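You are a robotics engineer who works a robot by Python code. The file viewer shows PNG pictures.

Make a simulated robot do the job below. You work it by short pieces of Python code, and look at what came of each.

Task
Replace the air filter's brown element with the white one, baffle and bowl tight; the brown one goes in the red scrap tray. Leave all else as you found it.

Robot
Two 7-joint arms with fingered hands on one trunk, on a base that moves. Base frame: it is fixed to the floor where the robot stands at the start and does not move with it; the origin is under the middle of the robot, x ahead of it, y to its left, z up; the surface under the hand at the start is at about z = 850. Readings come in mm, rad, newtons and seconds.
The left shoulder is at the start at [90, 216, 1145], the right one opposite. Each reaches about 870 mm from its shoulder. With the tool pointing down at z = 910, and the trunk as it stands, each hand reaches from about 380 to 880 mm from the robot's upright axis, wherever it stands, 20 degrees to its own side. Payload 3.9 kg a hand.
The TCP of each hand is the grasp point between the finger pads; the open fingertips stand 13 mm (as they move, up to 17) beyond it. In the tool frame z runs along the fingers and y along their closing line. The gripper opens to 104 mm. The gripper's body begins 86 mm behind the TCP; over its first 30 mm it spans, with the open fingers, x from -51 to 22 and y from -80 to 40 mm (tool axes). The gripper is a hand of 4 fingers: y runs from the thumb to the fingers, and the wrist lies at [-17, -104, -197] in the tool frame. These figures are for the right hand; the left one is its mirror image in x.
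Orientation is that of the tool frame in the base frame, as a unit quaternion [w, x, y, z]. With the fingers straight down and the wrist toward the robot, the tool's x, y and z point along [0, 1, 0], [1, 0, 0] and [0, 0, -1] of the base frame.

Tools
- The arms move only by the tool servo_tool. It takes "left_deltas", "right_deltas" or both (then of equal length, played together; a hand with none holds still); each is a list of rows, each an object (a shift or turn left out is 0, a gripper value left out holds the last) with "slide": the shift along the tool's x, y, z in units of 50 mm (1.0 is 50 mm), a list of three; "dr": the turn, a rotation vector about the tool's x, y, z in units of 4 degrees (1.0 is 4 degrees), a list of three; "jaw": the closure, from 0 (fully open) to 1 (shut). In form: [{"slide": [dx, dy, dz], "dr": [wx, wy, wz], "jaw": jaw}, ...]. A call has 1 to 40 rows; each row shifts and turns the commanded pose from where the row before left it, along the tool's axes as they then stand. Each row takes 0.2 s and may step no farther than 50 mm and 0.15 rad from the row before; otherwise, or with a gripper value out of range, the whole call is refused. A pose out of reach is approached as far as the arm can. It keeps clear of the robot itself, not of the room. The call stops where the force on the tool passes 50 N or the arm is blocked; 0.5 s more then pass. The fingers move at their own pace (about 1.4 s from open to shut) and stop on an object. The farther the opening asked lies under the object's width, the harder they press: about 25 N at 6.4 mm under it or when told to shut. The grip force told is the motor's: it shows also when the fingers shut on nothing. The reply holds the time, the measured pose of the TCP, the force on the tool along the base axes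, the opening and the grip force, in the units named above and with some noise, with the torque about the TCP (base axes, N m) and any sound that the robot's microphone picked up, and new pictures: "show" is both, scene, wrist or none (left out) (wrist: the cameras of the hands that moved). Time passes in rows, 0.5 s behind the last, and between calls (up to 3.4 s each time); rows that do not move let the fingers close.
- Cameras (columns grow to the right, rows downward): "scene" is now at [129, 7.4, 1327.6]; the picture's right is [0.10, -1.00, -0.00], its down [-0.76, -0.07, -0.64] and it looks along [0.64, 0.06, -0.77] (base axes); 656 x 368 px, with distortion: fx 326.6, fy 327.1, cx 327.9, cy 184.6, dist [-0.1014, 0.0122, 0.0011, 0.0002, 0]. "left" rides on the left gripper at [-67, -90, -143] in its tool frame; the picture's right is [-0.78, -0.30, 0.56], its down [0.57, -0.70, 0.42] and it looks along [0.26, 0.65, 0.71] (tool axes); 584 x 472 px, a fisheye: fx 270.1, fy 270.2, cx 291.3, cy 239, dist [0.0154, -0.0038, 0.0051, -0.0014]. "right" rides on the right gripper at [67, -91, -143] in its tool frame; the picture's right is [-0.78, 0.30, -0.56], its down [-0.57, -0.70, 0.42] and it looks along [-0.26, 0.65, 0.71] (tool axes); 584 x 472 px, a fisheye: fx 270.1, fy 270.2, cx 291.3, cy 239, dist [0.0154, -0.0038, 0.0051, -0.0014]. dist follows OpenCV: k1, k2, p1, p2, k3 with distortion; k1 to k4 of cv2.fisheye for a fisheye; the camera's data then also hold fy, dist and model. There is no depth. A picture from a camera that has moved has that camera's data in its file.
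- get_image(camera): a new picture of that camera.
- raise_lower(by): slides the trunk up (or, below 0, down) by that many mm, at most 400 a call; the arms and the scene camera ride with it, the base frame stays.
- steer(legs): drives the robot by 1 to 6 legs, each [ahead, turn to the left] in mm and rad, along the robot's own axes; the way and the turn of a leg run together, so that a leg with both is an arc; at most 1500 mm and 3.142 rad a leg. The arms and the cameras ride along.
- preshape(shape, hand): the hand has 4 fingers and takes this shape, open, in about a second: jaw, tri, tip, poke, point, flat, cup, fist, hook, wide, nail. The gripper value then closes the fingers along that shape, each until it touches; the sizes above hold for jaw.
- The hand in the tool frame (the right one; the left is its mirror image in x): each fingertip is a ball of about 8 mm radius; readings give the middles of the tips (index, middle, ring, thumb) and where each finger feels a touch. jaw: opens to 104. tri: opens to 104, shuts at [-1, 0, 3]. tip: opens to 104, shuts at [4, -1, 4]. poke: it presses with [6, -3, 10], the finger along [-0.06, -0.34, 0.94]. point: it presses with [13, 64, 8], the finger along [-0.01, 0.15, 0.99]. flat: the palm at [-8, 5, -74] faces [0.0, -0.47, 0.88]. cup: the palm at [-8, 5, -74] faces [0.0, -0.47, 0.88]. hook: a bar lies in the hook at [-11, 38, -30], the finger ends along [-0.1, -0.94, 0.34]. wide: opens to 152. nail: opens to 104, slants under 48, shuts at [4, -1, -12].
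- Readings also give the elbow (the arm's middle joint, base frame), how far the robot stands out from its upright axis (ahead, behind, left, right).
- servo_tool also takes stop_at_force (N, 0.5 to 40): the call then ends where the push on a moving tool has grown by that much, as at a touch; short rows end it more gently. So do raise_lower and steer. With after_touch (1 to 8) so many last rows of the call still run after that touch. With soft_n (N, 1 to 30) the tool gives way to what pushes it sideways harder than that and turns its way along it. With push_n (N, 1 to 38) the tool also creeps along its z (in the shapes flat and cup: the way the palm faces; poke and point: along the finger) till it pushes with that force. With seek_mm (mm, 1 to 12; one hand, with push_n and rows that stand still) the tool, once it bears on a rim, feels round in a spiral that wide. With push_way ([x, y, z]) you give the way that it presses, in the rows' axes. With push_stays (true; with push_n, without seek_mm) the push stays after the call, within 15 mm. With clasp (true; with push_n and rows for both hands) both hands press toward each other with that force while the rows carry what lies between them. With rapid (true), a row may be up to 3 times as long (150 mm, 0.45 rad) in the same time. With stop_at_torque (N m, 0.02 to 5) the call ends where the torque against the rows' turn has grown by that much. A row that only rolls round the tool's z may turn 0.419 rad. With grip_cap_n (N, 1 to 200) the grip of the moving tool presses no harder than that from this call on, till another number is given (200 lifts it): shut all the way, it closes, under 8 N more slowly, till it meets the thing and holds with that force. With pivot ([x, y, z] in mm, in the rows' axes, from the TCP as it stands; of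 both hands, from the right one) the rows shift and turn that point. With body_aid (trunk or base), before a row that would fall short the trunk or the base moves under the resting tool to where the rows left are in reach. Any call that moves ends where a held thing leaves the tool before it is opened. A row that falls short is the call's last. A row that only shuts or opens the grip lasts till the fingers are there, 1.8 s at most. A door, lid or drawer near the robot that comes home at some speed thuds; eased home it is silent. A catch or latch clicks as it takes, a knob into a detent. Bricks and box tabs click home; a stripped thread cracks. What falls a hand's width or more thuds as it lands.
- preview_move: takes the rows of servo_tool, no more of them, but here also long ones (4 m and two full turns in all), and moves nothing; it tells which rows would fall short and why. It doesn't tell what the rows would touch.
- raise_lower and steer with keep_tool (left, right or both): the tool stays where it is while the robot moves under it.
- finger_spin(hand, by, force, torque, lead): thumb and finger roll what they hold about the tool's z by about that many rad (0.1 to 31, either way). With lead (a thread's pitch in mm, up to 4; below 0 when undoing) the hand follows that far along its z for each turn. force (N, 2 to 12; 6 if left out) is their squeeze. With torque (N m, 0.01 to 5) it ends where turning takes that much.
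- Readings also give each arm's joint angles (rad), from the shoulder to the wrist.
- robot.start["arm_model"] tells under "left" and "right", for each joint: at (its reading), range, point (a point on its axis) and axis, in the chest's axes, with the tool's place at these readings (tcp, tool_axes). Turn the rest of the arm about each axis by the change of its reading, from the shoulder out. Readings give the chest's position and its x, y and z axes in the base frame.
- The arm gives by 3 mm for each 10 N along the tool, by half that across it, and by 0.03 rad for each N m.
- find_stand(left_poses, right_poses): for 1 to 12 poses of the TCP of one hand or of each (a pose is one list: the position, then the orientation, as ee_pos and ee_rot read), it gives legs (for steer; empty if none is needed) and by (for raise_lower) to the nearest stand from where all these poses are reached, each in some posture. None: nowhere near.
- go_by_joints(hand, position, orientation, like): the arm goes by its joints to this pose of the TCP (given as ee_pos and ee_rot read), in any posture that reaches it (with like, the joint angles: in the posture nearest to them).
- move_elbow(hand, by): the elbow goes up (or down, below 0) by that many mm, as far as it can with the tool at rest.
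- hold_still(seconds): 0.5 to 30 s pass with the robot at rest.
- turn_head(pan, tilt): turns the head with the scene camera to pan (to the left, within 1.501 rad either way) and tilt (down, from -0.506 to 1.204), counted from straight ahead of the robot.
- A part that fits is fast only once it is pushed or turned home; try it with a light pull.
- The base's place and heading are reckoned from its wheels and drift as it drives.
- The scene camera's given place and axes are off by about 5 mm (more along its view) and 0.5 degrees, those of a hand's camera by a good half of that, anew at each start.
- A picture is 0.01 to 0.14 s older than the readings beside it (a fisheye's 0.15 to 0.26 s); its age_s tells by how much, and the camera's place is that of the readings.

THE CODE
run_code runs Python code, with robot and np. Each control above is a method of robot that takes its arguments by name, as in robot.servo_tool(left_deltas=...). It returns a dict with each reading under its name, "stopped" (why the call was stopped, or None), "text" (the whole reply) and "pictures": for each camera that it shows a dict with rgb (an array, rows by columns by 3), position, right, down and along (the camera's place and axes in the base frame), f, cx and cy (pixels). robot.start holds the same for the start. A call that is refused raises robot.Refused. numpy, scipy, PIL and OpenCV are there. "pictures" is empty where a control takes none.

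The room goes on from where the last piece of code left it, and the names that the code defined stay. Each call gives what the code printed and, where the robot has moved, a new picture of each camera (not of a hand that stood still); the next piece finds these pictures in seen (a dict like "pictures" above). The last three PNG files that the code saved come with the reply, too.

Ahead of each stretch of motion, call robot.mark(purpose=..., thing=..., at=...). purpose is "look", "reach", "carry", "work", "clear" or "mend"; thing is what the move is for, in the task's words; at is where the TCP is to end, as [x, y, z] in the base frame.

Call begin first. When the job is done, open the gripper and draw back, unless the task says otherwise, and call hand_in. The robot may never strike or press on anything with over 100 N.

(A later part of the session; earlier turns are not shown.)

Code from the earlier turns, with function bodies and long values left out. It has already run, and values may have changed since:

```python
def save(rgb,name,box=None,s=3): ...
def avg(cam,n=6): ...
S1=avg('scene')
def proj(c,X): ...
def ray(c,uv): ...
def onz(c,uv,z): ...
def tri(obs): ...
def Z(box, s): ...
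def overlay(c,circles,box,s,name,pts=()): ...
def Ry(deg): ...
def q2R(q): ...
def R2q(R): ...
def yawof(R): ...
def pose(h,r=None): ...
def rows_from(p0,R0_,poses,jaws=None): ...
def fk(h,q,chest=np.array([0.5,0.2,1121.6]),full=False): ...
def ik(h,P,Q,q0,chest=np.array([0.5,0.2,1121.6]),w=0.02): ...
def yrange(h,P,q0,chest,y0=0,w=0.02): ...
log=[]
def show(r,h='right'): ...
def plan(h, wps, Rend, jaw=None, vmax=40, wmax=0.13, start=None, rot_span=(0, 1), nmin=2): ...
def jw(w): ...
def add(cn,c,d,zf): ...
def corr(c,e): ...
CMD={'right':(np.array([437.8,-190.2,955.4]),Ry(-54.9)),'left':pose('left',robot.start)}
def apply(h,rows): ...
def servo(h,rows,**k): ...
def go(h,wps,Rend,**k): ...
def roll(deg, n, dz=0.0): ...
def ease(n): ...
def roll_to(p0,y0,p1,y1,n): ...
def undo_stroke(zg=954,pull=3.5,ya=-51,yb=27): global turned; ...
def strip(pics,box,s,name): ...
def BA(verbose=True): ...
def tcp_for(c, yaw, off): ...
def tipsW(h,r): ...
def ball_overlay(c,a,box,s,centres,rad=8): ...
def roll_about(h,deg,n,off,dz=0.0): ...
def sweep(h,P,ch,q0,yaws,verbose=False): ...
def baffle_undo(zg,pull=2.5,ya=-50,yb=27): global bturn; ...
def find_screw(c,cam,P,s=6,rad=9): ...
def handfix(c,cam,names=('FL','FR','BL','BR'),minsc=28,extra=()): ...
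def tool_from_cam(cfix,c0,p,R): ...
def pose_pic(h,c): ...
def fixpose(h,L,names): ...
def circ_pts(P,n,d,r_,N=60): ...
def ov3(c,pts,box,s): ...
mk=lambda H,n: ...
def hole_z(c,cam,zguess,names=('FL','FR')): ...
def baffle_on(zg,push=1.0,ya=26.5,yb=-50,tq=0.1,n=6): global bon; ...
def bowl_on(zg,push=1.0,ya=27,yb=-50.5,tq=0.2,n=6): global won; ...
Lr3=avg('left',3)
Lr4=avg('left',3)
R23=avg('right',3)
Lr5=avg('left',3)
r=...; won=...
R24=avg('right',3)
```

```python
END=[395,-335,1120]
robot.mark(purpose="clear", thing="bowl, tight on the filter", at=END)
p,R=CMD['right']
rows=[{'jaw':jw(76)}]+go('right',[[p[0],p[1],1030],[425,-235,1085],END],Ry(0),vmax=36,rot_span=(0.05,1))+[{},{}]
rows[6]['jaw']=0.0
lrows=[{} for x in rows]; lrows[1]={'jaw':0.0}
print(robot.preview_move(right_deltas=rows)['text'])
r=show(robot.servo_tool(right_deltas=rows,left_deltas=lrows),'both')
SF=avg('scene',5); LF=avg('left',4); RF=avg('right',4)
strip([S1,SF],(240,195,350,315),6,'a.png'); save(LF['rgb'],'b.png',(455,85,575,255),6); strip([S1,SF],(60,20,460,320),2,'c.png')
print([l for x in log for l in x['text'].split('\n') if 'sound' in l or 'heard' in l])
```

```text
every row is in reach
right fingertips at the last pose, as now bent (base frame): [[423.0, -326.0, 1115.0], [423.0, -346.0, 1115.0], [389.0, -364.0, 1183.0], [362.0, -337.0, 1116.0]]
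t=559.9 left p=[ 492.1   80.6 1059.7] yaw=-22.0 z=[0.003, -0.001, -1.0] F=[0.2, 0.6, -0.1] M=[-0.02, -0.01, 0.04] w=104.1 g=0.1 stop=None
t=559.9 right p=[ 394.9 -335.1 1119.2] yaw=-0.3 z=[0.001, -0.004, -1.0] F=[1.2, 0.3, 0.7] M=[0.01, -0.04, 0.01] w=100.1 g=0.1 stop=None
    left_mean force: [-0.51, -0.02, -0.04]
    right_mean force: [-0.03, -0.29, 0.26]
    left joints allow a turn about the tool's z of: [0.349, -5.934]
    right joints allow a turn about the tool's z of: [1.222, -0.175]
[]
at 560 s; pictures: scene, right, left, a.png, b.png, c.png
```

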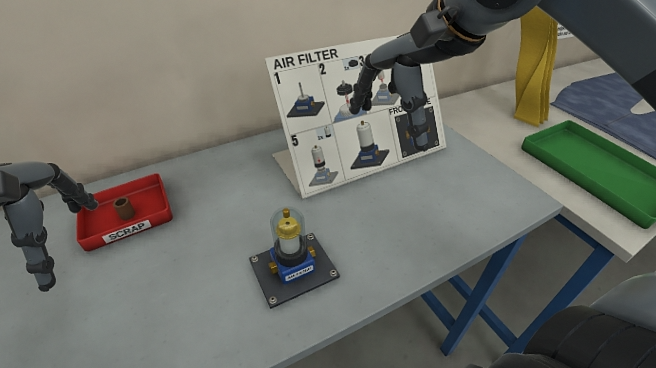

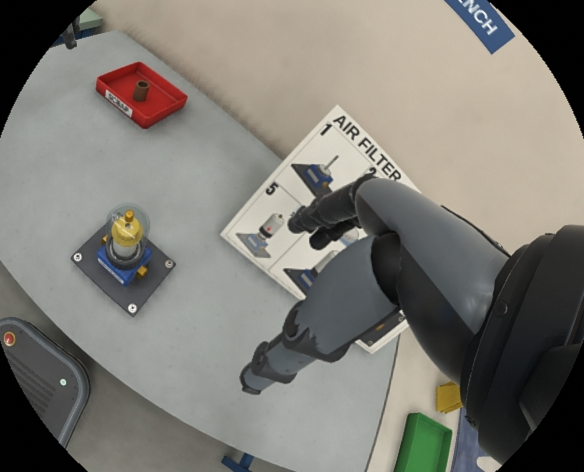

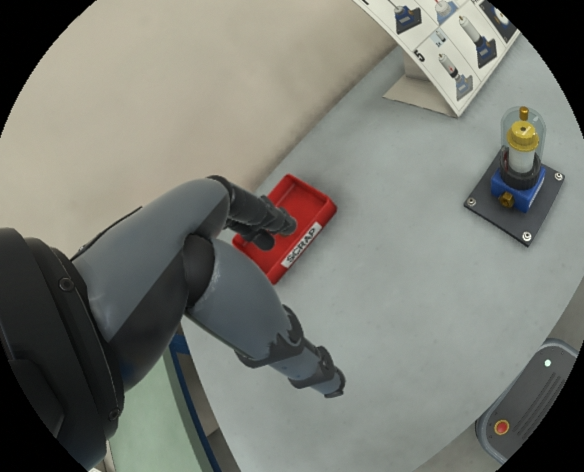

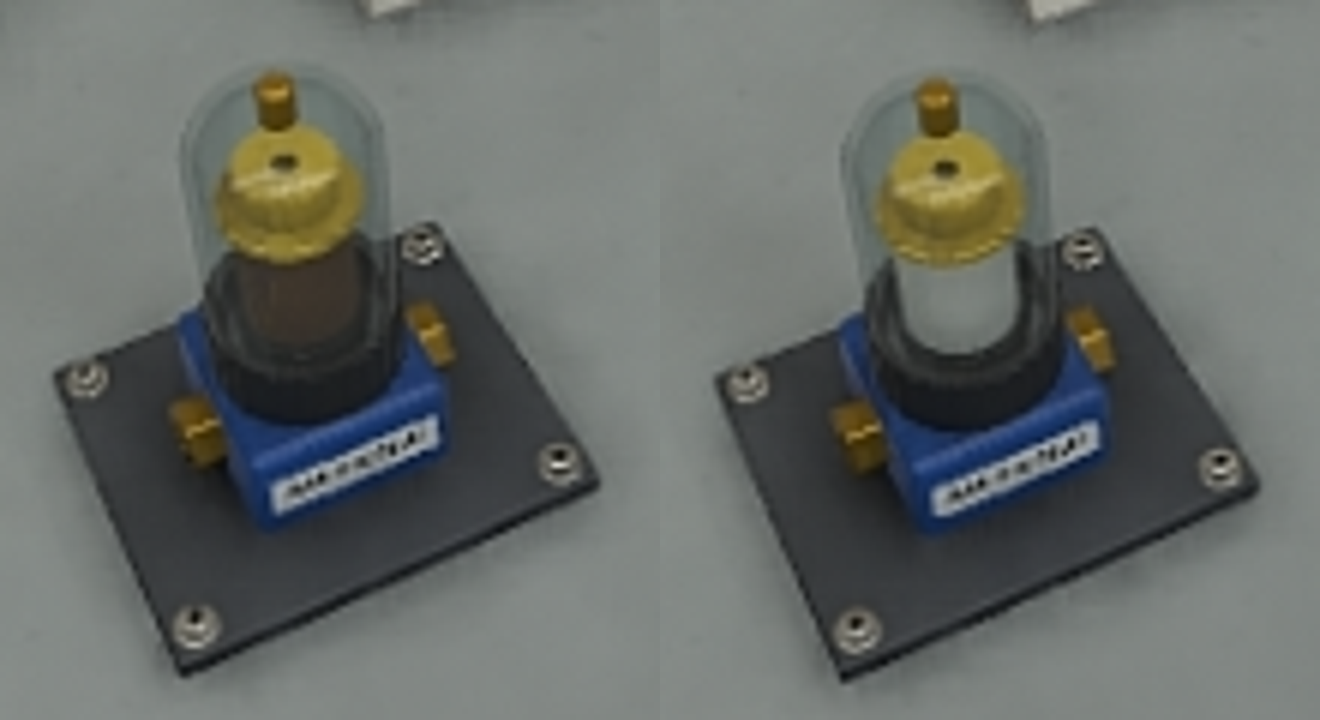

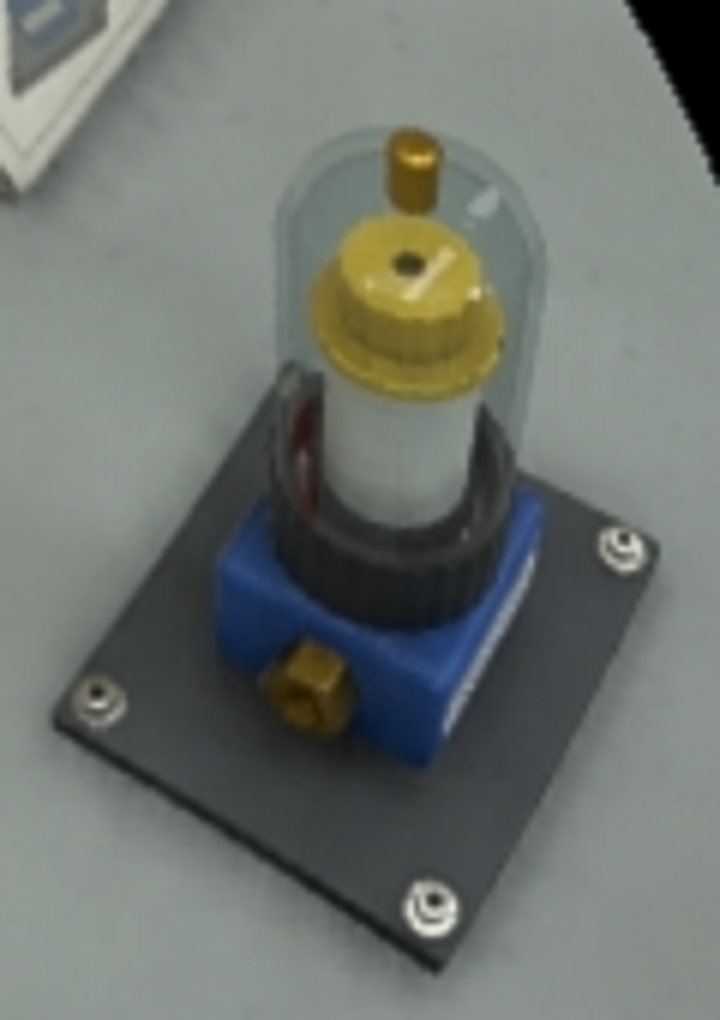

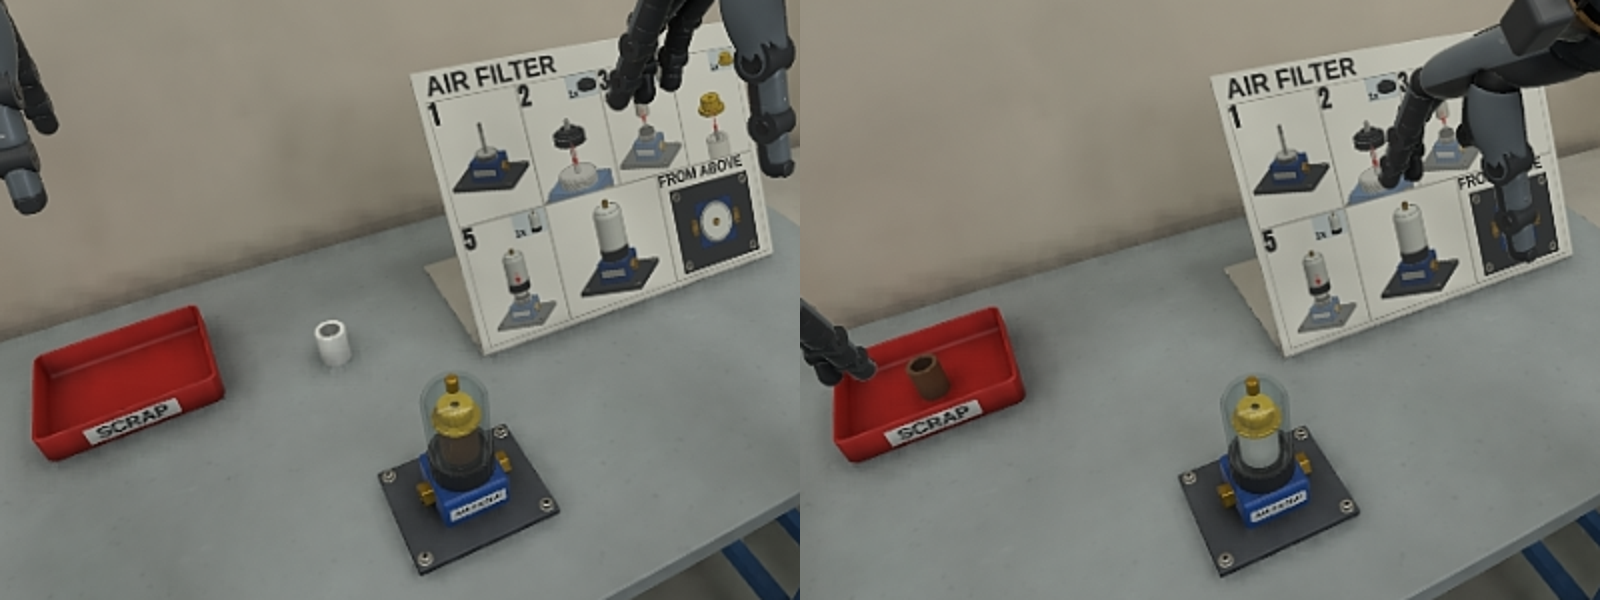

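Request:
hand_in()

```text
Handed in.
```

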